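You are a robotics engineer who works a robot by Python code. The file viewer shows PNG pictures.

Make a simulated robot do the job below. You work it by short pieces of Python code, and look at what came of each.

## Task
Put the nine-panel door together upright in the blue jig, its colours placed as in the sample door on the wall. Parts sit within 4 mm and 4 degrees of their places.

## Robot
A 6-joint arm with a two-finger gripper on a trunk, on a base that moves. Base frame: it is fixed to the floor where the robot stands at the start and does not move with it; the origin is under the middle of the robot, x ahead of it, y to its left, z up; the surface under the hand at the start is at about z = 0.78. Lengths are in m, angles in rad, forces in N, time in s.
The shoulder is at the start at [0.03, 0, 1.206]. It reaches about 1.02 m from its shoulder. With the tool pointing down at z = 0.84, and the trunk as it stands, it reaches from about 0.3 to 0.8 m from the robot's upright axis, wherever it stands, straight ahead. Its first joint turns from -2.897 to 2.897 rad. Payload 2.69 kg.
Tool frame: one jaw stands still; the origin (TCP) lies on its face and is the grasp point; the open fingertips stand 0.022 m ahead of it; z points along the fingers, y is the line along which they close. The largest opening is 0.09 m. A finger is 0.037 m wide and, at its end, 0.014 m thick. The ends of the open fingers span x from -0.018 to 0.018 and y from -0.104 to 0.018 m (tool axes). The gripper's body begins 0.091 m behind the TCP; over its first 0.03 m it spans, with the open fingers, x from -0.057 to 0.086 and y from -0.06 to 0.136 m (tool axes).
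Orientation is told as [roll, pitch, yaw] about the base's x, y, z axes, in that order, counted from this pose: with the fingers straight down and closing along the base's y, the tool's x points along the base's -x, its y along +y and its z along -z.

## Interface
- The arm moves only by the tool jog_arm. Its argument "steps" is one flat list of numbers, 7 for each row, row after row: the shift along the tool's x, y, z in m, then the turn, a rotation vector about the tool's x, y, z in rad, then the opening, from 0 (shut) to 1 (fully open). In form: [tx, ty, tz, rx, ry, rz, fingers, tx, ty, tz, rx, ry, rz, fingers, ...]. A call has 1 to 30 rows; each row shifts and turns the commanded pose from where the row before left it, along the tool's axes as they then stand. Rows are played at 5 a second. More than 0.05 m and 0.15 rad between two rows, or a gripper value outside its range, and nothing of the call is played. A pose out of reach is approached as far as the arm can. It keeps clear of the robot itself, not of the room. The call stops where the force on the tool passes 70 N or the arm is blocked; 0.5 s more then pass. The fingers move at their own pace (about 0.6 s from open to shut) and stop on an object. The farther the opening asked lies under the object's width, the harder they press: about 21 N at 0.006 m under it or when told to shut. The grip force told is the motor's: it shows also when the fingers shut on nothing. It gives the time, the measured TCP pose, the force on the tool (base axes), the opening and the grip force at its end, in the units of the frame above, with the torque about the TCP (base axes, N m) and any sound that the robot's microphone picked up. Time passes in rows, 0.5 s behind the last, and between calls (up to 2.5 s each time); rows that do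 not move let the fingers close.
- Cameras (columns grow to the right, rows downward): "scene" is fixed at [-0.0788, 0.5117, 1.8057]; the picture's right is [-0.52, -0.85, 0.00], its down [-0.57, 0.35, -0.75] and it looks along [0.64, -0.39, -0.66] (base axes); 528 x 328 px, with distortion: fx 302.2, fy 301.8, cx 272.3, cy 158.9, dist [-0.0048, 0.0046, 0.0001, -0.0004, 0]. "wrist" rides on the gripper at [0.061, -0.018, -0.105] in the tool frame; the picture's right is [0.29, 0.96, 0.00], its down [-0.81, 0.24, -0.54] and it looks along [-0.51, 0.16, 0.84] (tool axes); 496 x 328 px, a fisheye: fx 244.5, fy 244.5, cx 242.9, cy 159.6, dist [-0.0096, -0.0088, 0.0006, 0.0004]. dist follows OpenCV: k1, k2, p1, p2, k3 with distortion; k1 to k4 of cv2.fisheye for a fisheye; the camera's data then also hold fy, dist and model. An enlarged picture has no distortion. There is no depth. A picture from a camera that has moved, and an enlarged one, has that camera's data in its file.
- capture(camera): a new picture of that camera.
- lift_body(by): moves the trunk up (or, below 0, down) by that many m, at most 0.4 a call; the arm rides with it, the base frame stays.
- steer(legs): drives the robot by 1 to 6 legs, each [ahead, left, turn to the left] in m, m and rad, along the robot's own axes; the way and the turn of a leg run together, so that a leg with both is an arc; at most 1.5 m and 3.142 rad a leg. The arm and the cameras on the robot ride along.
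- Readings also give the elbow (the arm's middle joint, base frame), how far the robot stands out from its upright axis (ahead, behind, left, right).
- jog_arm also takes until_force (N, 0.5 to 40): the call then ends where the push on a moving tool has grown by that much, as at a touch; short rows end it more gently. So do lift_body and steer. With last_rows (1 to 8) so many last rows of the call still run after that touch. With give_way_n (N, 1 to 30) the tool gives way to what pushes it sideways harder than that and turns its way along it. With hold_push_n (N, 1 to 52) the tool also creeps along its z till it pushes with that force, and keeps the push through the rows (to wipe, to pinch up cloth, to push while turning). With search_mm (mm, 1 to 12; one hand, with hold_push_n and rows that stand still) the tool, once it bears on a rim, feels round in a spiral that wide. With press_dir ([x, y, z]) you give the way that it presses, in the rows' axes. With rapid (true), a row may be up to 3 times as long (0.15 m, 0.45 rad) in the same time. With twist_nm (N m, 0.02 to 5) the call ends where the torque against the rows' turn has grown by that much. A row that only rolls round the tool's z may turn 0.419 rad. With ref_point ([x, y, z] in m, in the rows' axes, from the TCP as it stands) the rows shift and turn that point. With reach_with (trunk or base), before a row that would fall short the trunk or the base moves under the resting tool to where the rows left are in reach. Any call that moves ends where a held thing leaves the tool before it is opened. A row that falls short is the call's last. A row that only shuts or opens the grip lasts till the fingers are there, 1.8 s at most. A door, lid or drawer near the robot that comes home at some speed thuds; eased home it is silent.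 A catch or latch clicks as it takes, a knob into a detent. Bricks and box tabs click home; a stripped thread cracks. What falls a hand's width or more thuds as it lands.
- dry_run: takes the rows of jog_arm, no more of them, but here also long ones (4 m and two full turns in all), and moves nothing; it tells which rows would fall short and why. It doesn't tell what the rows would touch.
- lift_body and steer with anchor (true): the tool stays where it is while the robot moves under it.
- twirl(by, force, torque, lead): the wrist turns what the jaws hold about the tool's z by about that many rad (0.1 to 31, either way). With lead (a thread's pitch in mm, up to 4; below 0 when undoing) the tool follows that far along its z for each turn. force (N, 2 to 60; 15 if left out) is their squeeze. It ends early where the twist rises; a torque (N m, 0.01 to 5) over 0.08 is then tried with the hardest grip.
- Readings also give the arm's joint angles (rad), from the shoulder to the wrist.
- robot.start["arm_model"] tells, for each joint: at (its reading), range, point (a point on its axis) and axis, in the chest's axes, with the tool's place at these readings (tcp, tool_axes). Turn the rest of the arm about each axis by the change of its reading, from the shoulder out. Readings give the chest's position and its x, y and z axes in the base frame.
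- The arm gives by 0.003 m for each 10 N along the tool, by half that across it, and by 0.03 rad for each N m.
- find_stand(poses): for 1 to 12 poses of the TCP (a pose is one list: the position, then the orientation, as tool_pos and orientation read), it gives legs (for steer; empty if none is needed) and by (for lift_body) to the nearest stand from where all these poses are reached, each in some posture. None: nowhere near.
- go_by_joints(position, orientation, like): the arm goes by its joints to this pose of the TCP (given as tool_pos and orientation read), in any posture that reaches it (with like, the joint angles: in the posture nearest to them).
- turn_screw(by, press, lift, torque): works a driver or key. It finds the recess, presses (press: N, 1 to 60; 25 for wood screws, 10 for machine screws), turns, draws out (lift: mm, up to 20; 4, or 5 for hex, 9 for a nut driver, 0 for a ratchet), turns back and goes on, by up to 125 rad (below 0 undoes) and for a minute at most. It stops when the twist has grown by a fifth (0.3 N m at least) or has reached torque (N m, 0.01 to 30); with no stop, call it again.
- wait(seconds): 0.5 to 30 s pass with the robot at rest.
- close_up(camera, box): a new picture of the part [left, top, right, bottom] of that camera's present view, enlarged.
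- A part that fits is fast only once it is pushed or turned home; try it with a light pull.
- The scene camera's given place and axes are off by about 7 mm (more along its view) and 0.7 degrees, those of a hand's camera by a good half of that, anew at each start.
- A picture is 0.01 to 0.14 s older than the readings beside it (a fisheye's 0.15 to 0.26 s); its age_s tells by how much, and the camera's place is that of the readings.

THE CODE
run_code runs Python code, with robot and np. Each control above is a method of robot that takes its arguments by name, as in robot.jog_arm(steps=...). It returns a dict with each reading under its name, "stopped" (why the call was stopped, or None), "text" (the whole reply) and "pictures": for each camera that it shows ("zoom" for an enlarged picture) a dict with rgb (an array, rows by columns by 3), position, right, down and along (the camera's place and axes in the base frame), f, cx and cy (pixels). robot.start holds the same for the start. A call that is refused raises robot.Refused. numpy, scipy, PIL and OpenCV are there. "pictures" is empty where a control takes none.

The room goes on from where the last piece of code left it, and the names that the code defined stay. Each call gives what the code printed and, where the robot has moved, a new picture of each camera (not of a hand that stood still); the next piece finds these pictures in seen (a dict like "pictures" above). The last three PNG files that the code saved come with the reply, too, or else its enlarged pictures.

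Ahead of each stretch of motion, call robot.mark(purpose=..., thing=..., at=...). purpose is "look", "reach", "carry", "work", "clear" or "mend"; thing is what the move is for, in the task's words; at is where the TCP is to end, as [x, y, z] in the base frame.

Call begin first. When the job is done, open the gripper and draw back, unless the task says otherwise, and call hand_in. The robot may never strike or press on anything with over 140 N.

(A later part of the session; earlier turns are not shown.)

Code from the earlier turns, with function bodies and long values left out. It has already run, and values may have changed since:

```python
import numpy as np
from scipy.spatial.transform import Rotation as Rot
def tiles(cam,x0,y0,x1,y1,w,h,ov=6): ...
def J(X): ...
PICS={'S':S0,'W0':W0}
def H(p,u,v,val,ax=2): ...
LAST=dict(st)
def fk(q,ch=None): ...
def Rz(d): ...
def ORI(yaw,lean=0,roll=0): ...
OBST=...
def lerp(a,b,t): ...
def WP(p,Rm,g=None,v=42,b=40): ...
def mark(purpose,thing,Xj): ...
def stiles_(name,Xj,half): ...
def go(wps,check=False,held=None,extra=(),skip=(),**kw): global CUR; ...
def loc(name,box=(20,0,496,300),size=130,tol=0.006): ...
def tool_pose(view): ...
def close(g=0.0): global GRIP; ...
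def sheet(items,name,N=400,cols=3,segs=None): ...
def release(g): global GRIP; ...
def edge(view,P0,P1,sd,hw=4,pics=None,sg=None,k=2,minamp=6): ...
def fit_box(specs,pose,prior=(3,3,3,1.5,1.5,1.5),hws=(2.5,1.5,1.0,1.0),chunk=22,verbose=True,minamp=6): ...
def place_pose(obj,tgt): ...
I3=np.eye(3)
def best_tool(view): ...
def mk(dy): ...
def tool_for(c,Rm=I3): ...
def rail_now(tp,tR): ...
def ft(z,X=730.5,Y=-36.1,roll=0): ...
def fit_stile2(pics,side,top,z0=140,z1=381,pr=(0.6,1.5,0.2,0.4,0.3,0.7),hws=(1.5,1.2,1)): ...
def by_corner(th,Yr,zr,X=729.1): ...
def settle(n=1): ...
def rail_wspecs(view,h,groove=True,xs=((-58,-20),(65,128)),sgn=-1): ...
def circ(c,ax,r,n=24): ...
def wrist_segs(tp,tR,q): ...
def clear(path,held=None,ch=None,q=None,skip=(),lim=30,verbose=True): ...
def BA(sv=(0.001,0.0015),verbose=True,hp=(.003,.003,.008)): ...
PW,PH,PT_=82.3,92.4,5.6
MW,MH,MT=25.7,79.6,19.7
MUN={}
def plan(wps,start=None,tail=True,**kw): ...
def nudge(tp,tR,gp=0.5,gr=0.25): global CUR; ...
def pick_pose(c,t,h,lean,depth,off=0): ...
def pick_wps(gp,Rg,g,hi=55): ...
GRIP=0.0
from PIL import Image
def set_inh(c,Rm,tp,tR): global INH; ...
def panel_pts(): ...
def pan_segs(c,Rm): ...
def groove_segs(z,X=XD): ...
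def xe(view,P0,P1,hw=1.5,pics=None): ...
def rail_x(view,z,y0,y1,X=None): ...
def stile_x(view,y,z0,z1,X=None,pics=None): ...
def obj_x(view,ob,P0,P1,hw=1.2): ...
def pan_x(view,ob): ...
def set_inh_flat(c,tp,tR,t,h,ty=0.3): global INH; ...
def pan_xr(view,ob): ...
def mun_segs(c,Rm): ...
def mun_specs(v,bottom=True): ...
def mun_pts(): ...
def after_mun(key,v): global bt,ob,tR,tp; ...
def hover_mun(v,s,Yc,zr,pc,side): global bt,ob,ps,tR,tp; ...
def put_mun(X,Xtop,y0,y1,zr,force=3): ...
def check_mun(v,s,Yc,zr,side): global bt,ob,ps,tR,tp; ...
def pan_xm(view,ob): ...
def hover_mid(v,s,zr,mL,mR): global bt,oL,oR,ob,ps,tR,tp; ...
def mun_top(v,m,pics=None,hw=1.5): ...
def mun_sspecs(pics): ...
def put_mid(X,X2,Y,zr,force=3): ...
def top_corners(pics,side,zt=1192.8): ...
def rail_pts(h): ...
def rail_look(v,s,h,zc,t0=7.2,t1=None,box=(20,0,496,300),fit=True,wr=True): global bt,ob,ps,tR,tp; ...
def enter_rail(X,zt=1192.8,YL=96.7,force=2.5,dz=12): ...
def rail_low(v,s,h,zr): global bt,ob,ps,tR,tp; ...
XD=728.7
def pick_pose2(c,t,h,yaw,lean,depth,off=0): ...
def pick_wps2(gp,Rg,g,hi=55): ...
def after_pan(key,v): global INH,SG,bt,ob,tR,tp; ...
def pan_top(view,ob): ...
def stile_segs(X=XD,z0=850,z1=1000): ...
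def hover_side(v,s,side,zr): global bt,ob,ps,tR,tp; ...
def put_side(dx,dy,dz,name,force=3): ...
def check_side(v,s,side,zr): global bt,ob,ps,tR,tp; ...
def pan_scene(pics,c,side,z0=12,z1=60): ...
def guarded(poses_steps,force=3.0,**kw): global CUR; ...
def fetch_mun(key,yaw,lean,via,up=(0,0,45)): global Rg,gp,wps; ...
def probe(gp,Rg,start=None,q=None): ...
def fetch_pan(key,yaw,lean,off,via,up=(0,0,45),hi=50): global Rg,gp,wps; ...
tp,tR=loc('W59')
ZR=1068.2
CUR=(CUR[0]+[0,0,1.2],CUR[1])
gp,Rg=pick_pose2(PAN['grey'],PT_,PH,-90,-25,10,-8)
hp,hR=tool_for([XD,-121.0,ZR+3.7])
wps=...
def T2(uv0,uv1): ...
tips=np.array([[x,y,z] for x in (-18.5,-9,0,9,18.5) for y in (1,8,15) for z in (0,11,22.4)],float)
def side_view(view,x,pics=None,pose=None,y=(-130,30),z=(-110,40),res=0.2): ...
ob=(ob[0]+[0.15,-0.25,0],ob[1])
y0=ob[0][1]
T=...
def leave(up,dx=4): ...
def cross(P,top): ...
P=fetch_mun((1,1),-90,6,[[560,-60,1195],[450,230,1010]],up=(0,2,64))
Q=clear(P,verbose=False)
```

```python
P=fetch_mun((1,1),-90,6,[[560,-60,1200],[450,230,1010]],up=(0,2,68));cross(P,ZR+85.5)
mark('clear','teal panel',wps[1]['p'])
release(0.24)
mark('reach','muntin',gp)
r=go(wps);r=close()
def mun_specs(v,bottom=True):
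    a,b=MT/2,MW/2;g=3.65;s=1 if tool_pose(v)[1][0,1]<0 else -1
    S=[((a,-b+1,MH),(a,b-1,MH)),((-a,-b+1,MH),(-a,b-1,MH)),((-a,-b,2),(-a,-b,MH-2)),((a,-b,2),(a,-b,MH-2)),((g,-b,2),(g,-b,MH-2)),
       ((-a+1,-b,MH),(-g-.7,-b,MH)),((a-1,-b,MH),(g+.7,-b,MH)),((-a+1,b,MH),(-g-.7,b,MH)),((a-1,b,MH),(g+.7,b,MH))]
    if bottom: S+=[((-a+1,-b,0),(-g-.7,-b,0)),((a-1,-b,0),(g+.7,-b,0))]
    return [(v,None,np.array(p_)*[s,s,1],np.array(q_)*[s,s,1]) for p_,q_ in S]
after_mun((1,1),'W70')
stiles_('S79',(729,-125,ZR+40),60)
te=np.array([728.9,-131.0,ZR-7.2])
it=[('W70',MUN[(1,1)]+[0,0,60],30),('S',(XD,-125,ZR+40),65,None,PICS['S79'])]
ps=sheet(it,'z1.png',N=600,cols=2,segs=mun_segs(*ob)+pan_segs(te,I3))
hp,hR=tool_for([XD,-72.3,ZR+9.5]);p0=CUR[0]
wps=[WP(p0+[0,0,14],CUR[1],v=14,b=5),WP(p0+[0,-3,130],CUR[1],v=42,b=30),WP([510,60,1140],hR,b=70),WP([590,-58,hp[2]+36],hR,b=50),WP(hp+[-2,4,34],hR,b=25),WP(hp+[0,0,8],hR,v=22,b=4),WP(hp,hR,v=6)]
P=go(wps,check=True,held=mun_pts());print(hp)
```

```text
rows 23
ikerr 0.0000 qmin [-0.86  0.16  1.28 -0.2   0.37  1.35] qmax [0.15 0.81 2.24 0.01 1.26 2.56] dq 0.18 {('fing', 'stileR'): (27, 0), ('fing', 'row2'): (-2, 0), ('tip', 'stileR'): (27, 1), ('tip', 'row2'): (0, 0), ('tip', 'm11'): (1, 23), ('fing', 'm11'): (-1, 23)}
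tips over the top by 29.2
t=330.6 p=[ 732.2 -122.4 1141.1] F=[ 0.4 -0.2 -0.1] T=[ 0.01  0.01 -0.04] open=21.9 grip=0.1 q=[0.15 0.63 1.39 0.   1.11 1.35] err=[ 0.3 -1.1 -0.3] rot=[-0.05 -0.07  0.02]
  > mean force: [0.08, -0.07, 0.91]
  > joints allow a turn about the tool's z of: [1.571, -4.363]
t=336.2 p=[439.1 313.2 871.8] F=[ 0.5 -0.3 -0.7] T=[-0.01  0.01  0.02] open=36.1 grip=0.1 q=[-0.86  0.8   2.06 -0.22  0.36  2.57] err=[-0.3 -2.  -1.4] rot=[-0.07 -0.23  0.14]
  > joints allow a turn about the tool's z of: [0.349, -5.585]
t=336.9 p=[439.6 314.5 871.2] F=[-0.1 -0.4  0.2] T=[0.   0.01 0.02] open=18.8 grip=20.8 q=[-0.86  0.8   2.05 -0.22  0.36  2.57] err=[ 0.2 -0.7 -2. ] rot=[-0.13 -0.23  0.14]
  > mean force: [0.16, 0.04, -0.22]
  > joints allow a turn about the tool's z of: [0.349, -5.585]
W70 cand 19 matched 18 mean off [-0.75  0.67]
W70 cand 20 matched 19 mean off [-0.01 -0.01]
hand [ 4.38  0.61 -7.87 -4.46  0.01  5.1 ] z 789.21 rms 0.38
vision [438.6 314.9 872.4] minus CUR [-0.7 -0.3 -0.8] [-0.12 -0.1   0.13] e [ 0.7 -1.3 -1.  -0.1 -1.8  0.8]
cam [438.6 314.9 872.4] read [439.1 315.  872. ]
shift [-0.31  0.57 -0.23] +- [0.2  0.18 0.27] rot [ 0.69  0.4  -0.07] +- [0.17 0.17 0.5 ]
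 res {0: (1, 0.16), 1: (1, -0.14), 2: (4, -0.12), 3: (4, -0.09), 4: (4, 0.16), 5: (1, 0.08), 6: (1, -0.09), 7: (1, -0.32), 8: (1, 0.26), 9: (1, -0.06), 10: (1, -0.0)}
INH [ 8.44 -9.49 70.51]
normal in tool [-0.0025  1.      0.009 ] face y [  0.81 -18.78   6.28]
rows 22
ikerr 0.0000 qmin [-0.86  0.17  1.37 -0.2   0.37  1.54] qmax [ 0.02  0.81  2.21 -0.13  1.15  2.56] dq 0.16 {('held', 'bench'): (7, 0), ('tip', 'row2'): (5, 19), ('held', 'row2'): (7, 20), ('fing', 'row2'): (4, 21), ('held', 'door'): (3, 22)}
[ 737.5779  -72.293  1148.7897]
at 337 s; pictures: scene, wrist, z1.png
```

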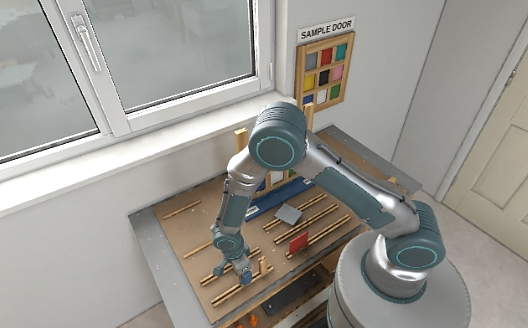

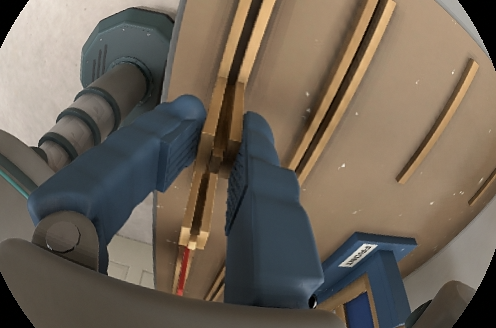

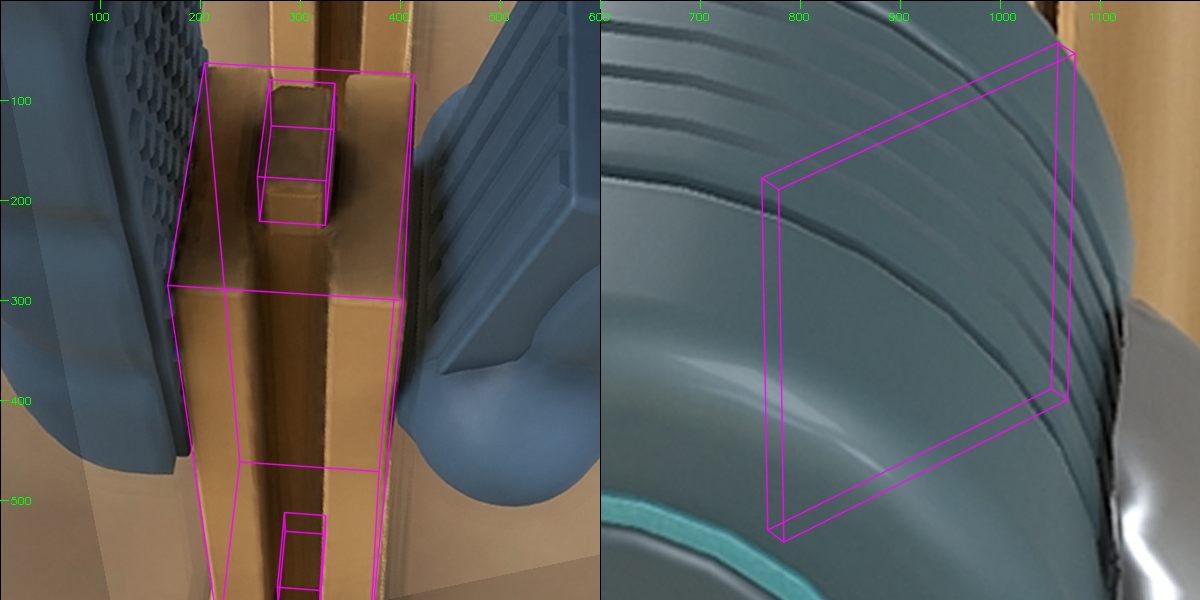

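```python
c0=MUN[(1,1)]+[0,0.5,0]
ob=fit_box(mun_specs('W70'),(c0,I3),prior=(1,1,0.3,0.1,0.5,0.5),hws=(0.8,0.7,0.6),chunk=20)
print(ob[0],ob[0]+ob[1]@[0,0,MH])
a_,b_=MT/2,MW/2
for nm,y,z in (('near top',b_,MH),('far top',-b_,MH),('near bottom',b_,0)):
    print(nm,[edge('W70',ob[0]+ob[1]@[x0,y,z],ob[0]+ob[1]@[x1,y,z],(0,1,0),hw=2.5,k=3) for x0,x1 in ((-a_+1,-4.5),(4.5,a_-1))])
ps=sheet([('W70',MUN[(1,1)]+[0,0,72],22),('W70',MUN[(1,1)]+[0,10,8],22)],'z1.png',N=650,cols=2,segs=mun_segs(*ob))
print(GRIP,CUR[0])
```

```text
shift [-0.32  0.03  0.01] +- [0.18 0.18 0.24] rot [ 0.04  0.35 -0.05] +- [0.09 0.16 0.41]
 res {0: (1, 0.21), 1: (1, -0.09), 2: (4, -0.21), 3: (4, -0.05), 4: (4, 0.18), 5: (1, 0.07), 6: (1, 0.02), 7: (1, 0.02), 8: (1, -0.08), 9: (1, -0.14), 10: (1, 0.08)}
[429.258  315.7205 801.6086] [429.7441 315.6614 881.2071]
near top [[(-0.9, 16), (-0.0, -12)], [(-0.9, 12), (-0.1, -6)]]
far top [[(-0.15, 15)], [(-0.05, -15)]]
near bottom [[(0.1, 11)], [(-1.2, -8), (-0.45, 8), (0.15, 11)]]
0.0 [439.0351 315.0269 872.5047]
at 337 s; pictures: z1.png
```

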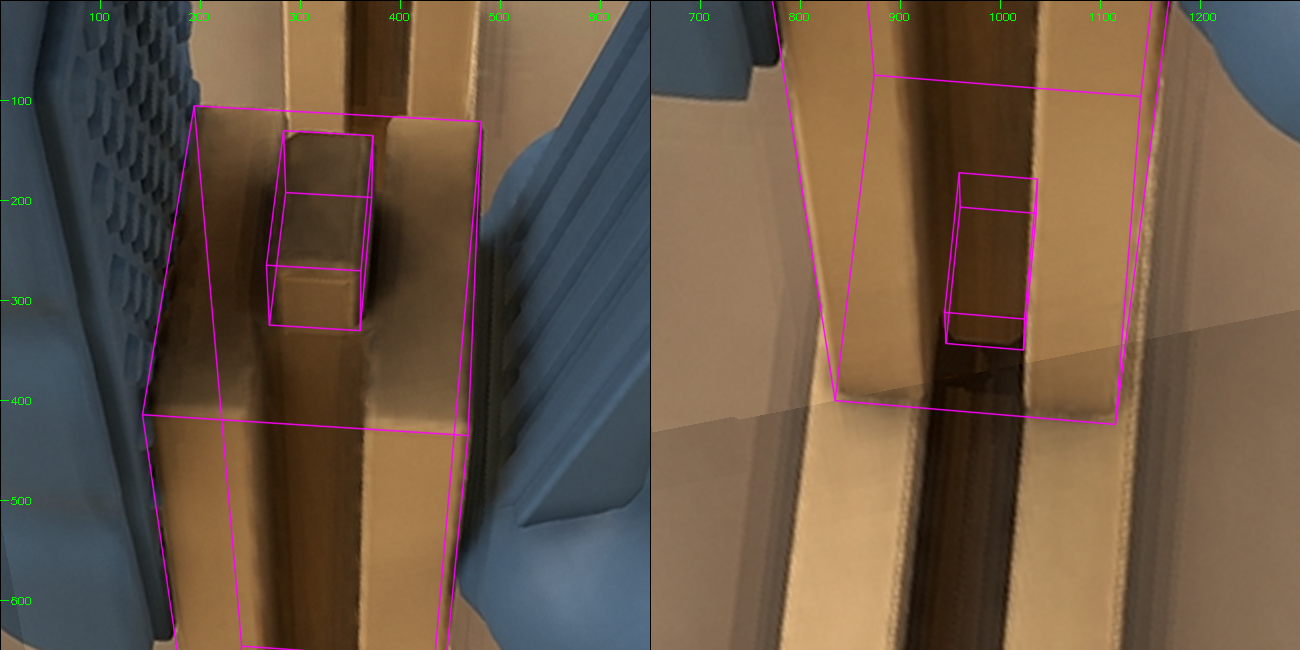

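```python
set_inh(*ob,tp,tR)
hp,hR=tool_for([XD,-72.3,ZR+9.5]);p0=CUR[0]
wps=[WP(p0+[0,0,14],CUR[1],v=14,b=5),WP(p0+[0,-3,130],CUR[1],v=42,b=30),WP([510,60,1140],hR,b=70),WP([590,-58,hp[2]+36],hR,b=50),WP(hp+[-2,4,34],hR,b=25),WP(hp+[0,0,8],hR,v=22,b=4),WP(hp,hR,v=6)]
P=go(wps,check=True,held=mun_pts())
mark('carry','muntin',hp+[0,-11,-9.5])
r=go(wps)
hover_mun('W71','S80',-72.3,ZR,te,-1)
rail_x('W71',ZR,-50,-25)
```

```text
INH [ 8.38 -9.5  70.27]
rows 22
ikerr 0.0000 qmin [-0.86  0.17  1.37 -0.2   0.37  1.52] qmax [ 0.03  0.81  2.21 -0.11  1.15  2.56] dq 0.16 {('held', 'bench'): (7, 0), ('tip', 'row2'): (5, 19), ('held', 'row2'): (7, 20), ('fing', 'row2'): (4, 21), ('held', 'door'): (3, 22)}
t=342.2 p=[ 736.6  -73.8 1148.7] F=[ 0.4 -0.2  0. ] T=[-0.04  0.02 -0.01] open=18.8 grip=20.9 q=[ 0.03  0.61  1.42 -0.12  1.1   1.54] err=[-1.  -0.8  0.2] rot=[ 0.03 -0.12 -0.18]
  > joints allow a turn about the tool's z of: [1.396, -4.538]
W71 cand 15 matched 14 mean off [-1.46  0.57]
W71 cand 14 matched 13 mean off [-0.    0.01]
hand [ 4.39  0.61 -7.85 -4.47  0.02  5.11] z 789.19 rms 0.38
vision [ 736.8  -74.  1149.1] minus CUR [-0.9 -1.   0.5] [ 0.04 -0.12 -0.12] e [ 1.  -0.4  0.9 -0.3 -0.8  0.8]
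cam [ 736.8  -74.  1149.1] read [ 736.2  -73.3 1149.5]
muntin [ 728.15  -73.45 1078.15] [ 727.91  -73.88 1157.75] [ 0.31 -0.17 -0.13]
rail -20 15 [(0.0, 82), (0.25, -78), (0.05, 61), (0.1, -88)]
panel top -169 -152 [[], [(0.25, -58), (0.75, 18)]]
panel top -152 -131 [[], [(-0.3, 17), (0.1, -49)]]
panel top -131 -110 [[(-1.7, 69), (-0.25, -30)], [(-0.05, -49), (0.85, 6)]]
panel top -110 -93 [[(-0.4, -30), (0.05, 21)], [(-0.4, 22), (-0.2, -24)]]
panel end [(-0.8, -16), (0.95, 44)]
rail -50 -25 [(0.0, 72), (0.25, -74), (0.1, 51), (0.1, -93)]
at 342 s; pictures: scene, wrist, z1.png, z2.png
```

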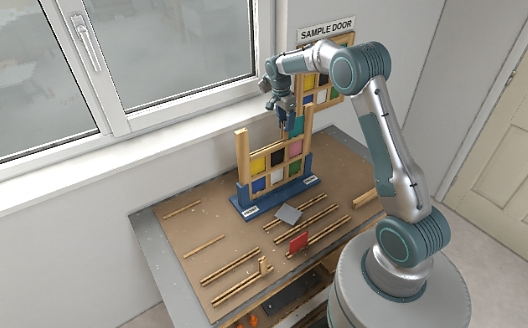

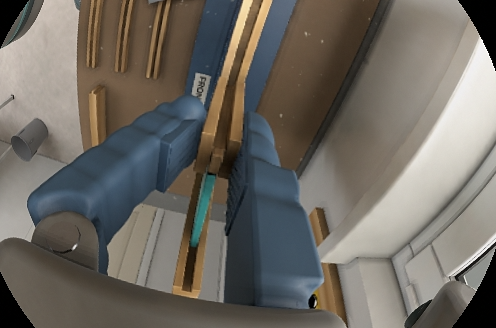

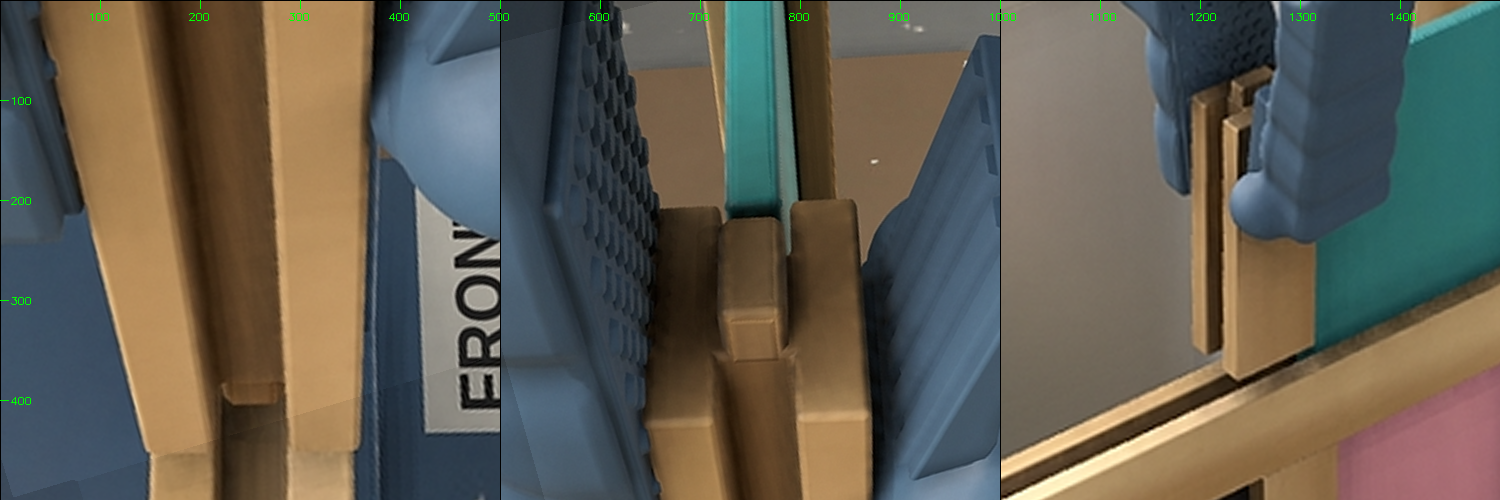

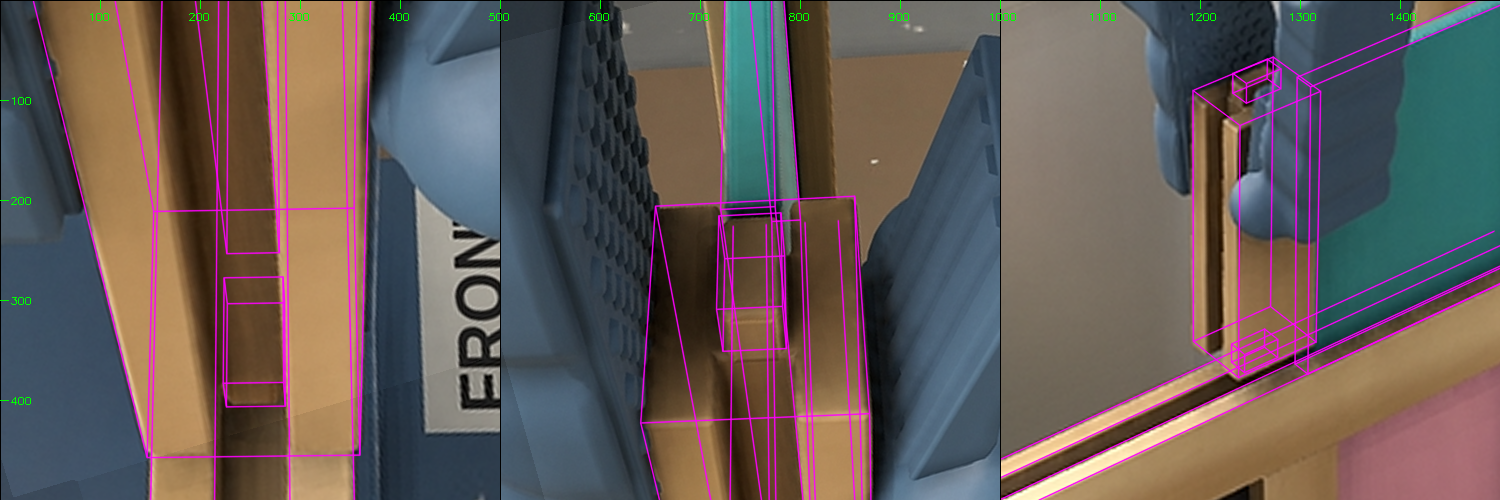

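```python
o_=rail_now(tp,tR);print(o_[0].round(2),np.degrees(Rot.from_matrix(o_[1]).as_rotvec()).round(2))
ob=(np.array([728.15,-73.3,1078.1]),o_[1])
r=put_mun(728.8,728.7,-73.3,-83.9,ZR,force=3.5)
check_mun('W72','S81',-83,ZR,-1)
```

```text
[ 727.98  -73.23 1078.22] [ 0.04 -0.12 -0.12]
row 14 of 14 t 0.05
t=345.8 p=[ 737.6  -84.2 1138.8] F=[ 0.9 -0.3  0.9] T=[0.01 0.04 0.03] open=18.8 grip=20.9 q=[ 0.04  0.62  1.42 -0.12  1.08  1.52] err=[-0.8 -0.6  0.2] rot=[ 0.07 -0.06 -0.19]
  STOPPED: stopped in row 14: the force on the tool changed by as much as was asked; the commanded pose now lies on the row's line, as far along as the tool got
  > joints allow a turn about the tool's z of: [1.396, -4.538]
  > stopped in row 14: the force on the tool changed by as much as was asked; the commanded pose now lies on the row's line, as far along as the tool got
W72 cand 14 matched 13 mean off [-0.31 -0.35]
W72 cand 14 matched 13 mean off [-0.01 -0.  ]
hand [ 4.39  0.61 -7.84 -4.46  0.01  5.15] z 789.18 rms 0.38
vision [ 737.3  -84.  1139.3] minus CUR [-1.1 -0.5  0.6] [ 0.1  -0.11 -0.24] e [-0.1  0.3 -0.5 -0.1 -0.8 -0.8]
cam [ 737.3  -84.  1139.3] read [ 737.2  -83.7 1139.6]
muntin [ 728.59  -83.43 1068.37] [ 728.38  -83.88 1147.96]
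at 346 s; pictures: scene, wrist, z1.png
```

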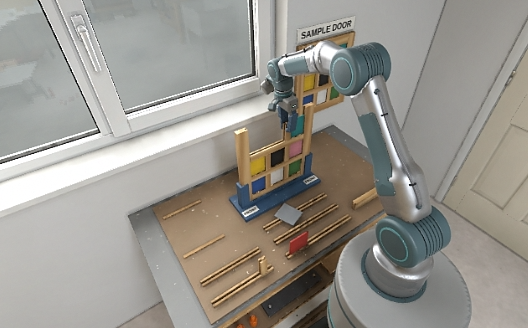

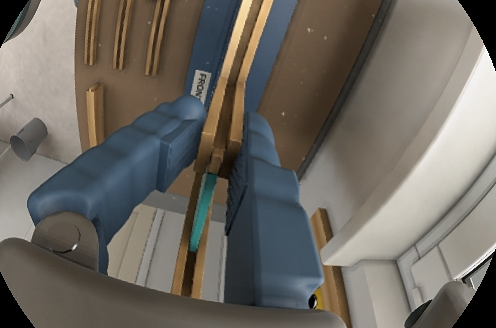

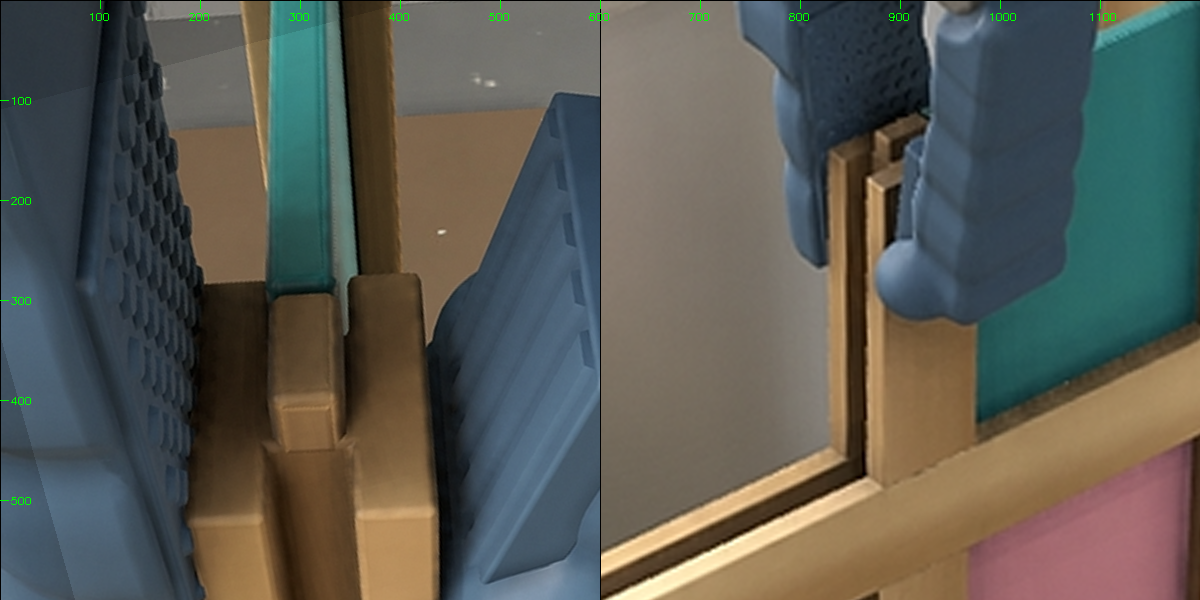

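```python
OBST['munR']=((718.5,-96.5,ZR),(739,-70.5,ZR+86));mR=np.array([728.7,-83.4,ZR])
PICS['S82']=tiles('scene',185,195,315,320,66,44)
# panel frame: x = face normal (up), y = width, z = height
u=np.array([0.933,0.360,0]);u/=np.linalg.norm(u);v=np.cross([0,0,1],u)
Rp=np.c_[[0,0,1],v,-u];print(np.linalg.det(Rp))
c=np.array([580.1,7.3,804.4])+u*PH/2
a,b=PT_/2,PW/2
ed=[((a,b,3),(a,b,PH-3)),((a,-b,3),(a,-b,PH-3)),((a,-b+3,0),(a,b-3,0)),((a,-b+3,PH),(a,b-3,PH))]
sp_=[('W67',None,*e) for e in ed[:3]]+[('S',PICS['S82'],*e) for e in (ed[1],ed[2])]+[('S',PICS['S82'],(-a,b,3),(-a,b,PH-3))]
gp_=fit_box(sp_,(c,Rp),prior=(1.5,1.5,0.2,0.2,0.2,1),hws=(1.5,1,1))
print(gp_[0],gp_[1].round(3),'centre',gp_[0]+gp_[1]@[0,0,PH/2])
ps=sheet([('W67',(580,8,805),70,(1,0,0)),('S',(580,8,805),70,None,PICS['S82'])],'z1.png',N=600,cols=2,segs=pan_segs(*gp_))
ps=sheet([('S',(420,340,790),170,None,PICS['S82'])],'z2.png',N=1000,cols=1)
```

```text
1.0
shift [-0.36  0.14  0.28] +- [0.17 0.15 0.18] rot [-0.21  0.13  0.26] +- [0.16 0.18 0.18]
 res {0: (4, -0.28), 1: (4, -0.01), 2: (3, -0.48), 3: (4, 0.14), 4: (3, 0.12), 5: (4, 0.65)}
[622.8432  24.0733 804.6819] [[ 0.002 -0.364 -0.931]
 [ 0.004  0.931 -0.364]
 [ 1.    -0.003  0.003]] centre [579.8156   7.2494 804.8434]
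at 346 s; pictures: z1.png, z2.png
```

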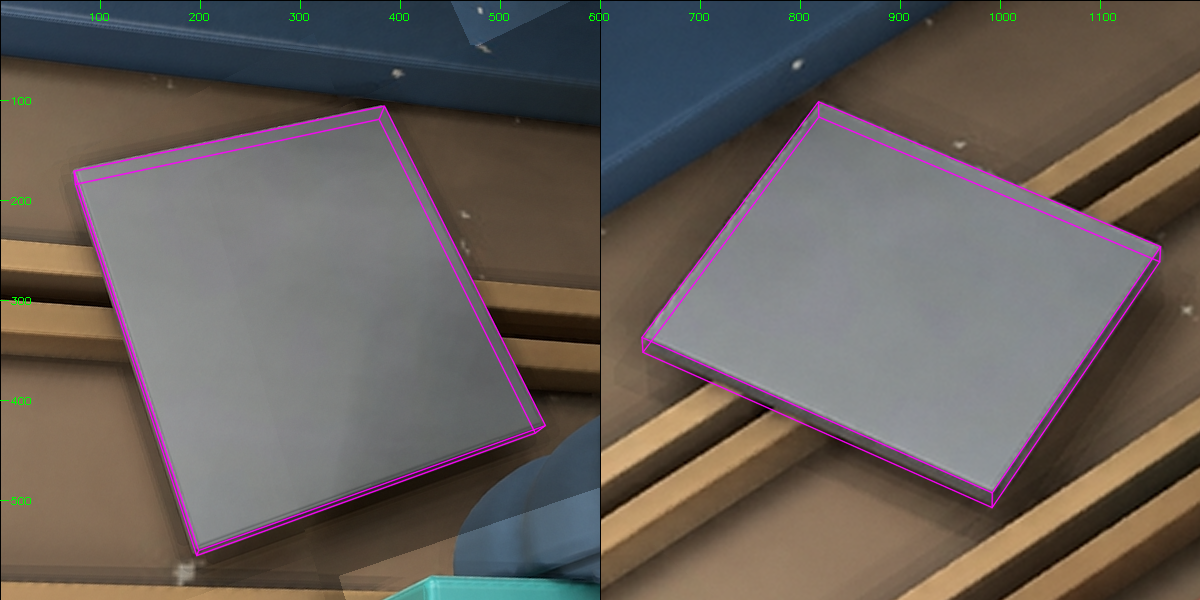

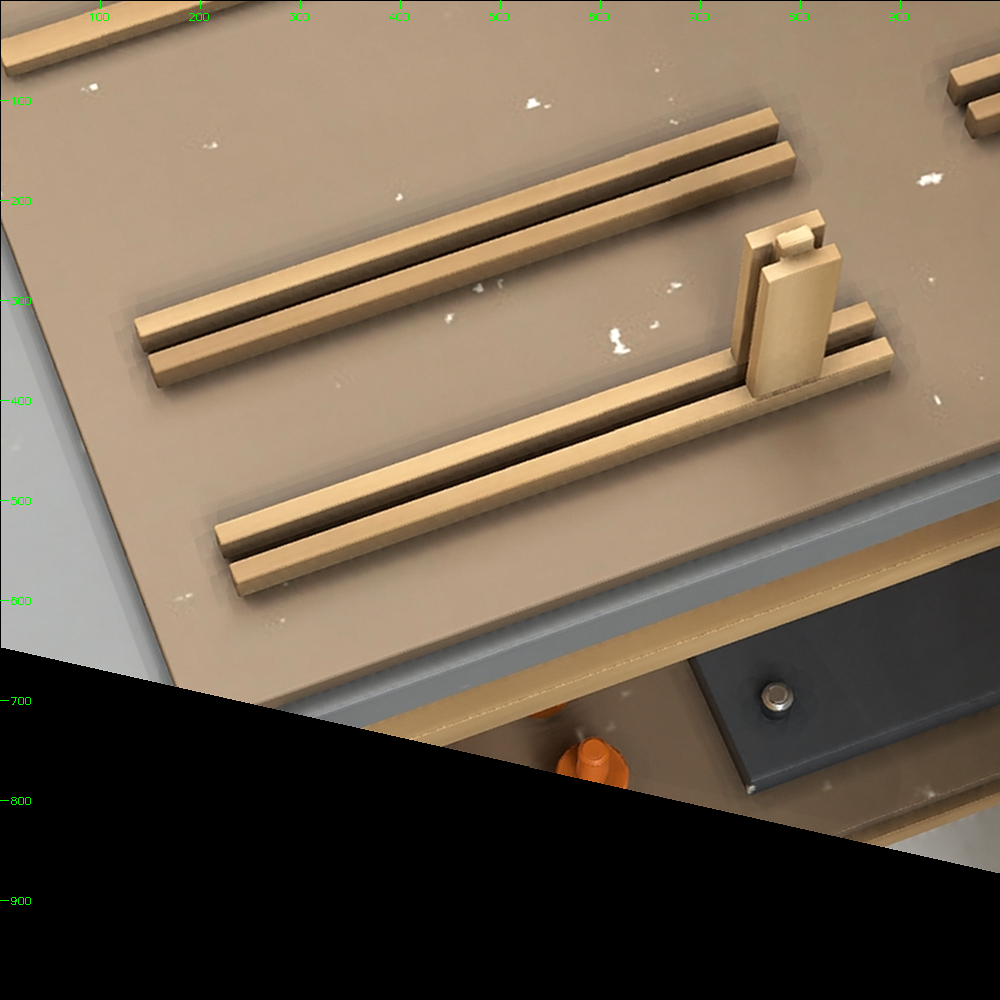

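```python
p=ps[0]
print('rack ends',H(p,236,585,801.6),H(p,222,545,801.6),H(p,893,352,801.6))
print('board edge',H(p,500,618,789.6),H(p,900,476,789.6),'bench edge',H(p,500,675,780),H(p,900,528,780))
print('slat edges',[edge('S',(x,330,801.6),(x,410,801.6),(1,0,0),hw=2.5,pics=PICS['S82'],k=2) for x in (418.5,425.9,433.3,440.6)])
GC=gp_[0]+gp_[1]@[0,0,PH/2];GC[2]=804.5
ang=np.degrees(np.arctan2(-gp_[1][1,2],-gp_[1][0,2]));u=Rz(ang)@[1,0,0];v=Rz(ang)@[0,1,0];print(ang)
GR=np.c_[[0,0,1],v,-u];G0=GC+u*PH/2
Rg=ORI(ang,0,8);u0=10.5
corner=GC+u*u0+v*(PW/2+1.2)+[0,0,2.8]
gp=corner-Rg@[0,0.55,17.6];print(gp,Rg.round(3))
INH=(Rg.T@(G0+v*1.2-gp),Rg.T@GR)
for Rt in (I3,Rz(180)):
    pp,pR=tool_for([429.6,370,789.6],Rt);print(pp.round(1),pR.round(2).tolist())
```

```text
rack ends [417.  435.  801.6] [432.6 434.5 801.6] [418.3 195.6 801.6]
board edge [379.  355.7 789.6] [379.  209.3 789.6] bench edge [363.6 361.8 780. ] [364.8 214.5 780. ]
slat edges [[(-0.95, 45)], [(-1.8, 20), (-0.8, -162)], [(-0.65, 74)], [(-1.3, 12), (-0.35, -88)]]
21.355552140992156
[575.2631  47.7267 824.6522] [[-0.931 -0.361 -0.051]
 [-0.364  0.922  0.13 ]
 [ 0.     0.139 -0.99 ]]
[449.8 408.2 825.3] [[0.0, 0.14, -0.99], [0.0, 0.99, 0.14], [1.0, 0.0, 0.0]]
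[409.4 331.8 825.3] [[-0.0, -0.14, 0.99], [-0.0, -0.99, -0.14], [1.0, 0.0, 0.0]]
at 346 s; pictures: none, as the robot has not moved
```

```python
pp,pR=tool_for([429.3,370,789.6],Rz(180))
print(np.degrees(Rot.from_matrix(pR@Rg.T).as_rotvec()).round(0))
OBST['bench']=((362,-660,0),(990,560,788.5))
hov=gp+[0,0,14]+v*1.5
wpsA=leave(np.array([0,2,68]))+[WP([570,-60,1195],ORI(-78),g=0.7,b=60),WP([525,10,1040],ORI(-25,0,3),g=1.0,b=70),WP(gp+[0,0,70]+v*3,Rg,b=35),WP(hov+[0,0,7],Rg,v=20,b=4),WP(hov,Rg,v=6)]
PA=go(wpsA,check=True,w=0.146,skip=('grey',));cross(PA,ZR+86);QA=clear(PA,verbose=False)
print(QA[-1].round(2))
def slerp(R0,R1,t): return R0@Rot.from_rotvec(Rot.from_matrix(R0.T@R1).as_rotvec()*t).as_matrix()
ph=pp+[0,0,17]
wpsB=[WP(gp+[0,0,14],Rg,v=8,b=4),WP(gp+[-5,10,90],Rg,v=35,b=30),WP([520,170,1000],slerp(Rg,pR,0.33),b=70),WP([450,320,985],slerp(Rg,pR,0.72),b=60),WP(ph+[0,3,50],pR,b=30),WP(ph+[0,0,7],pR,v=16,b=4),WP(ph,pR,v=5)]
PB=plan(wpsB,start=(gp,Rg),w=0.146);print(len(PB)-1)
QB=clear(PB,held=panel_pts(),q=QA[-1],skip=('grey',),lim=50)
for x,q in zip(PB,QB):
    _,_,pts,_=fk(q);print(x[0].round(0),q.round(2),'wrist',(x[0]-238*x[1][:,2]).round(0),'elbow',J(pts[2]).round(0))
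print([l for l in LAST['text'].split('\n') if 'stands' in l or 'robot x' in l or 'trunk' in l])
```

```text
[-116.  -22.  116.]
rows 23
ikerr 0.0001 qmin [-0.09  0.22  1.3  -0.12  0.33 -0.76] qmax [0.07 0.9  2.22 0.42 1.23 1.52] dq 0.18 {('fing', 'row2'): (4, 0), ('fing', 'munR'): (-2, 0), ('tip', 'row2'): (6, 0), ('tip', 'munR'): (0, 0), ('tip', 'bench'): (28, 23)}
tips over the top by 24.3
[-0.09  0.9   1.99  0.42  0.33 -0.76]
29
ikerr 0.0001 qmin [-1.47  0.59  1.91 -1.6   0.31 -0.78] qmax [-0.08  1.45  2.12  0.45  1.58  0.37] dq 0.24 {('fing', 'jigbase'): (46, 0), ('fing', 'bench'): (33, 0), ('tip', 'bench'): (14, 0), ('held', 'jigbase'): (21, 2), ('held', 'bench'): (13, 0), ('body', 'bench'): (34, 29), ('pod', 'bench'): (47, 29)}
[575.  48. 825.] [-0.08  0.93  1.97  0.45  0.31 -0.78] wrist [ 587.   17. 1060.] elbow [ 463.   14. 1416.]
[575.  48. 832.] [-0.08  0.92  1.98  0.43  0.32 -0.77] wrist [ 587.   17. 1067.] elbow [ 460.   14. 1421.]
[575.  48. 843.] [-0.08  0.89  1.99  0.42  0.33 -0.75] wrist [ 587.   17. 1078.] elbow [ 454.   15. 1430.]
[573.  52. 871.] [-0.09  0.83  2.02  0.38  0.37 -0.7 ] wrist [ 585.   21. 1106.] elbow [ 438.   17. 1453.]
[570.  58. 905.] [-0.11  0.74  2.05  0.31  0.41 -0.62] wrist [ 582.   30. 1141.] elbow [ 416.   22. 1479.]
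[563.  74. 927.] [-0.19  0.68  2.08  0.08  0.42 -0.41] wrist [ 572.   67. 1165.] elbow [ 397.   44. 1497.]
[555.  91. 940.] [-0.29  0.65  2.09 -0.16  0.44 -0.2 ] wrist [ 560.  108. 1177.] elbow [ 382.   68. 1507.]
[548. 108. 953.] [-0.38  0.62  2.11 -0.37  0.49 -0.01] wrist [ 545.  149. 1187.] elbow [ 368.   91. 1514.]
[540. 124. 965.] [-0.47  0.6   2.11 -0.53  0.55  0.12] wrist [ 528.  188. 1194.] elbow [ 353.  112. 1519.]
[533. 141. 978.] [-0.57  0.59  2.12 -0.65  0.63  0.21] wrist [ 509.  225. 1199.] elbow [ 339.  131. 1522.]
[525. 158. 989.] [-0.66  0.59  2.11 -0.75  0.71  0.27] wrist [ 488.  261. 1200.] elbow [ 327.  151. 1522.]
[517. 176. 995.] [-0.75  0.6   2.11 -0.83  0.79  0.32] wrist [ 465.  294. 1195.] elbow [ 316.  173. 1519.]
[509. 194. 997.] [-0.83  0.63  2.1  -0.89  0.87  0.35] wrist [ 441.  326. 1183.] elbow [ 308.  196. 1511.]
[500. 213. 996.] [-0.92  0.67  2.08 -0.95  0.94  0.37] wrist [ 415.  355. 1167.] elbow [ 299.  221. 1499.]
[491. 232. 994.] [-1.    0.72  2.07 -1.    1.02  0.37] wrist [ 389.  381. 1149.] elbow [ 289.  246. 1486.]
[482. 251. 992.] [-1.07  0.77  2.05 -1.05  1.09  0.37] wrist [ 362.  403. 1130.] elbow [ 278.  269. 1471.]
[473. 270. 990.] [-1.14  0.81  2.03 -1.09  1.16  0.35] wrist [ 336.  422. 1110.] elbow [ 265.  291. 1456.]
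[465. 289. 988.] [-1.2   0.86  2.   -1.13  1.23  0.32] wrist [ 310.  437. 1091.] elbow [ 252.  310. 1440.]
[456. 306. 985.] [-1.26  0.91  1.99 -1.17  1.29  0.29] wrist [ 285.  448. 1070.] elbow [ 238.  328. 1424.]
[448. 318. 977.] [-1.31  0.97  1.98 -1.23  1.34  0.26] wrist [ 262.  449. 1045.] elbow [ 227.  344. 1405.]
[440. 323. 963.] [-1.35  1.03  1.99 -1.3   1.38  0.26] wrist [ 241.  442. 1015.] elbow [ 217.  360. 1382.]
[433. 326. 947.] [-1.38  1.1   2.   -1.36  1.42  0.25] wrist [222. 429. 984.] elbow [ 208.  374. 1356.]
[426. 329. 931.] [-1.41  1.17  2.01 -1.43  1.47  0.25] wrist [205. 413. 955.] elbow [ 199.  386. 1330.]
[419. 331. 914.] [-1.44  1.23  2.01 -1.5   1.51  0.23] wrist [190. 395. 927.] elbow [ 190.  395. 1303.]
[412. 334. 898.] [-1.46  1.3   2.02 -1.57  1.56  0.21] wrist [178. 376. 901.] elbow [ 183.  402. 1277.]
[409. 334. 875.] [-1.47  1.37  1.98 -1.6   1.58  0.21] wrist [174. 367. 875.] elbow [ 180.  406. 1249.]
[409. 333. 859.] [-1.47  1.41  1.95 -1.6   1.58  0.22] wrist [173. 366. 859.] elbow [ 181.  408. 1233.]
[409. 332. 847.] [-1.47  1.44  1.92 -1.6   1.58  0.22] wrist [173. 365. 847.] elbow [ 181.  408. 1221.]
[409. 332. 843.] [-1.47  1.45  1.91 -1.6   1.58  0.22] wrist [173. 365. 843.] elbow [ 181.  408. 1216.]
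[409. 332. 842.] [-1.47  1.45  1.91 -1.6   1.58  0.22] wrist [173. 365. 842.] elbow [ 181.  408. 1216.]
['trunk travel left (down, up): [-0.275, 0.265]', 'robot x, y, heading: [0.0787, 0.0122, 0.002]', 'stands out: [0.806, 0.27, 0.27, 0.27]']
at 346 s; pictures: none, as the robot has not moved
```

```python
mark('clear','muntin',wpsA[1]['p'])
release(0.4)
mark('mend','grey panel',gp)
r=go(wpsA,w=0.146)
tp,tR=loc('W73',(0,0,496,300));bt=best_tool('W73')
PICS['S83']=stiles_('S83',(580,8,810),90)+stiles_('S83',(729,-100,ZR+40),70)
ed=[((a,b,3),(a,b,PH-3)),((a,-b,3),(a,-b,PH-3)),((a,-b+3,0),(a,b-3,0)),((a,-b+3,PH),(a,b-3,PH))]
g2=fit_box([('W73',None,*e) for e in ed],(G0,GR),prior=(1.5,1.5,0.1,0.1,0.1,0.7),hws=(1.8,1.2,1))
print('panel centre',(g2[0]+g2[1]@[0,0,PH/2]).round(2))
it=[('W73',(580,8,805),75,(1,0,0)),('S',(580,8,815),80,None,PICS['S83']),('S',(729,-100,ZR+40),70,None,PICS['S83'])]
ps=sheet(it,'z1.png',N=560,segs=pan_segs(*g2))
```

```text
t=346.4 p=[ 736.9  -85.  1138.9] F=[-0.9  0.2  0.6] T=[0.   0.02 0.03] open=35.9 grip=0.0 q=[ 0.04  0.62  1.42 -0.12  1.08  1.52] err=[-1.5 -1.4  0.3] rot=[ 0.07 -0.06 -0.19]
  > mean force: [0.07, -0.02, 0.6]
  > joints allow a turn about the tool's z of: [1.396, -4.538]
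t=351.2 p=[573.4  47.8 838.4] F=[ 0.1  0.6 -0.3] T=[ 0.01 -0.02  0.04] open=88.1 grip=0.0 q=[-0.09  0.89  2.    0.42  0.32 -0.75] err=[-1.3 -1.3 -0.3] rot=[-0.26  0.09 -0.26]
  > joints allow a turn about the tool's z of: [3.665, -2.269]
W73 cand 13 matched 13 mean off [ 0.42 -2.12]
W73 cand 13 matched 13 mean off [0.   0.01]
hand [ 4.38  0.61 -7.85 -4.43  0.03  5.2 ] z 789.11 rms 0.38
vision [574.2  48.  840.9] minus CUR [-0.5 -1.1  2.2] [-0.19  0.24 -0.24] e [ 0.5 -0.8  2.1 -0.6  1.9  0.2]
cam [574.2  48.  840.9] read [573.2  47.1 839.2]
shift [-1.05 -0.31  0.04] +- [0.13 0.19 0.1 ] rot [-0.01  0.01 -0.04] +- [0.1 0.1 0.2]
 res {0: (4, -0.94), 1: (4, 0.07), 2: (3, -0.93), 3: (3, 0.03)}
panel centre [578.76   6.97 804.55]
at 351 s; pictures: scene, wrist, z1.png
```

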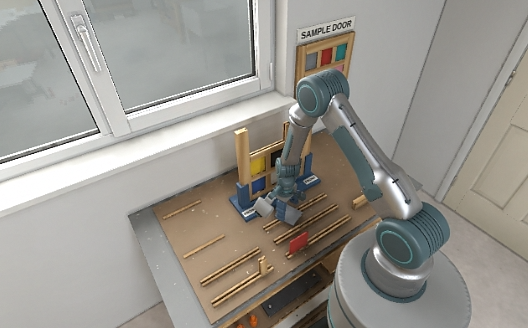

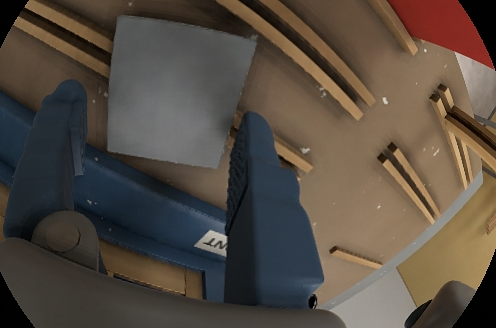

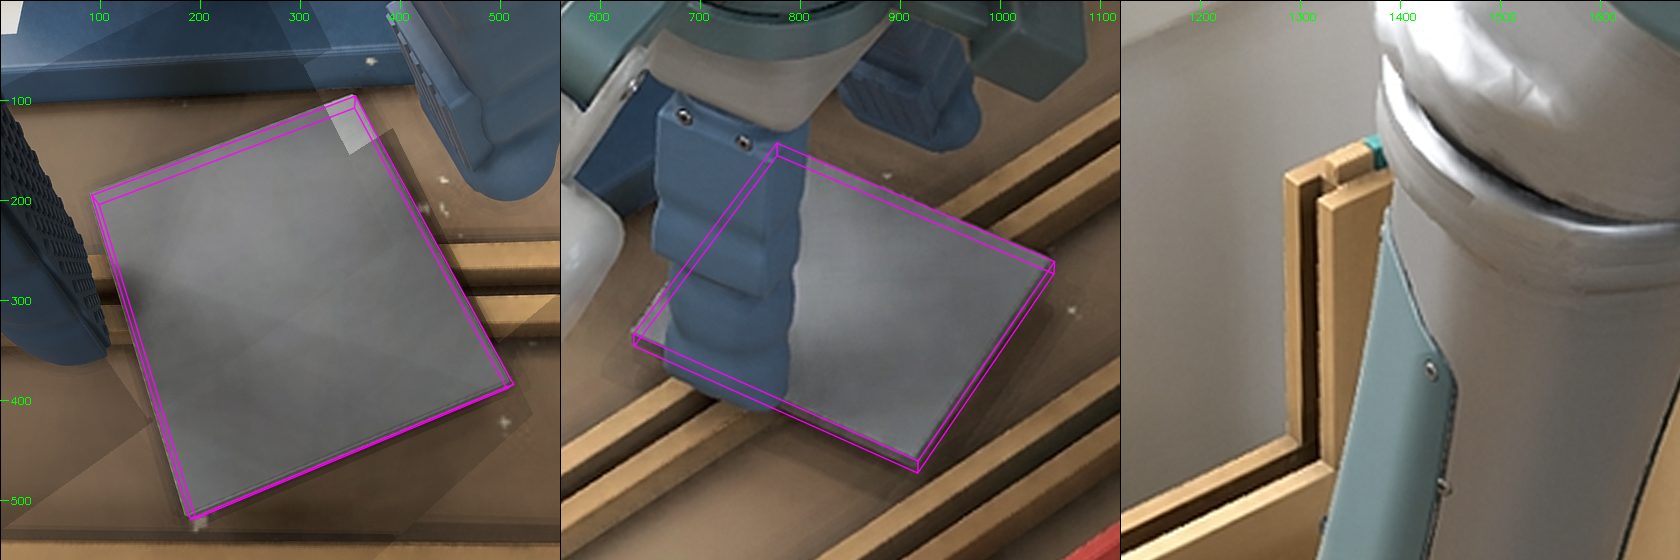

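```python
ed=[((a-.5,b,3),(a-.5,b,PH-3)),((a-.5,-b,3),(a-.5,-b,PH-3)),((a-.5,-b+3,0),(a-.5,b-3,0)),((-a+.5,-b+3,PH),(-a+.5,b-3,PH))]
g2=fit_box([('W73',None,*e) for e in ed],(G0+[0,0,1.5],GR),prior=(1.5,1.5,2,0.15,0.15,0.7),hws=(1.5,1.0,0.8))
print('panel centre',(g2[0]+g2[1]@[0,0,PH/2]).round(2))
for zz in (20,35.7,50):
    cpt=g2[0]+g2[1]@[a,b,zz];print('top corner line in tool',(tR.T@(cpt-tp)).round(2),' other side',(tR.T@(g2[0]+g2[1]@[a,-b,zz]-tp)).round(2))
want=np.array([0,0.55-1.3,17.6]);cpt=g2[0]+g2[1]@[a,b,PH/2-u0];d=cpt-(tp+tR@want);print('move',d.round(2),'along u,v',(d@u).round(2),(d@v).round(2))
im=side_view('W73',16.4);Image.fromarray(im).save('z1.png')
```

```text
shift [-1.08  0.15  0.64] +- [0.12 0.15 0.21] rot [-0.01  0.04 -0.15] +- [0.14 0.14 0.15]
 res {0: (4, -0.05), 1: (4, 0.03), 2: (3, 0.05), 3: (3, -0.01)}
panel centre [578.69   7.51 806.68]
top corner line in tool [-15.89  -2.56  31.26]  other side [-16.01 -84.07  19.95]
top corner line in tool [-0.19 -2.59 31.33]  other side [ -0.31 -84.11  20.02]
top corner line in tool [14.11 -2.62 31.39]  other side [ 13.99 -84.14  20.08]
move [  0.08   0.1  -13.85] along u,v 0.12 0.07
at 351 s; pictures: z1.png
```

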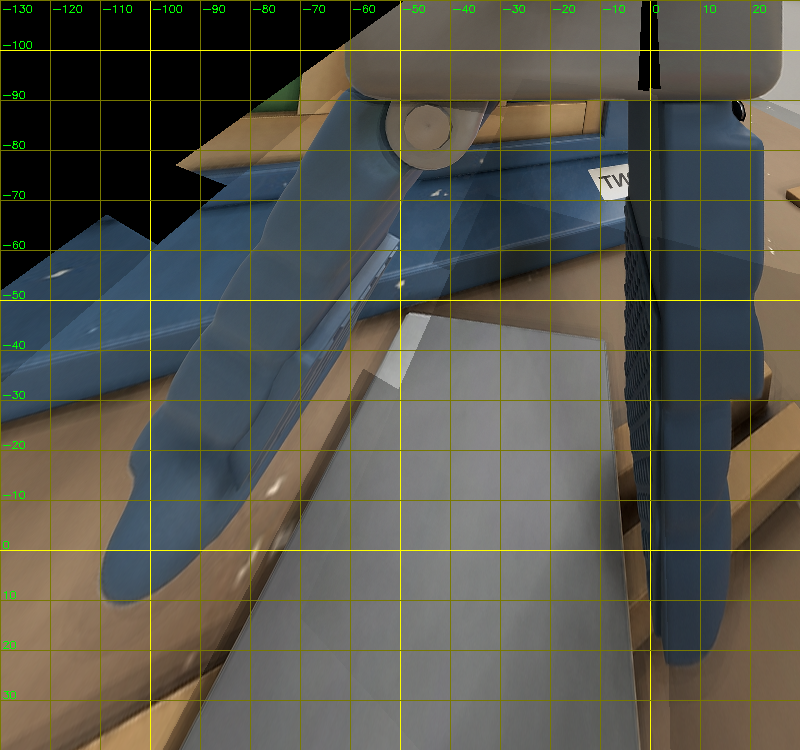

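```python
p=CUR[0].copy();Rm=CUR[1]
r=guarded([(p+v*0.4+[0,0,-9],Rm,3),(p+v*0.4+[0,0,-15.5],Rm,0.9)],force=2.5)
tp,tR=loc('W74',(0,0,496,300))
g2=fit_box([('W74',None,*e) for e in ed],(g2[0]-[0,0,1],GR),prior=(1.5,1.5,2,0.15,0.15,0.7),hws=(1.8,1.0,0.8))
for zz in (20,50): print('top corner line in tool',(tR.T@(g2[0]+g2[1]@[a,b,zz]-tp)).round(2),' other side',(tR.T@(g2[0]+g2[1]@[a,-b,zz]-tp)).round(2))
ps=sheet([('W74',(580,8,805),75,(1,0,0))],'z1.png',N=700,cols=1,segs=pan_segs(*g2))
```

```text
row 11 of 11 t 0.0
t=353.9 p=[575.   48.9 824.6] F=[ 0.9 -0.1  1.5] T=[ 0.03 -0.03  0.  ] open=88.1 grip=0.2 q=[-0.09  0.92  1.99  0.45  0.3  -0.78] err=[ 0.4 -0.6  0.6] rot=[-0.21 -0.02 -0.26]
  STOPPED: stopped in row 11: the force on the tool changed by as much as was asked; the commanded pose now lies on the row's line, as far along as the tool got
  > joints allow a turn about the tool's z of: [3.84, -2.269]
  > stopped in row 11: the force on the tool changed by as much as was asked; the commanded pose now lies on the row's line, as far along as the tool got
W74 cand 12 matched 12 mean off [0.35 1.02]
W74 cand 12 matched 12 mean off [-0. -0.]
hand [ 4.38  0.61 -7.85 -4.42  0.03  5.22] z 789.13 rms 0.38
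vision [574.3  48.2 825.3] minus CUR [-0.3 -1.3  1.3] [-0.22  0.11 -0.28] e [-0.4 -0.4 -0.5  0.3 -0.9  0.8]
shift [0.14 0.18 0.92] +- [0.13 0.16 0.19] rot [-0.01  0.05 -0.02] +- [0.14 0.14 0.16]
 res {0: (4, -0.04), 1: (4, 0.05), 2: (3, 0.02), 3: (3, 0.0)}
top corner line in tool [-15.71  -0.48  15.93]  other side [-16.09 -82.01   4.72]
top corner line in tool [14.29 -0.63 15.98]  other side [ 13.91 -82.16   4.77]
at 354 s; pictures: scene, wrist, z1.png
```

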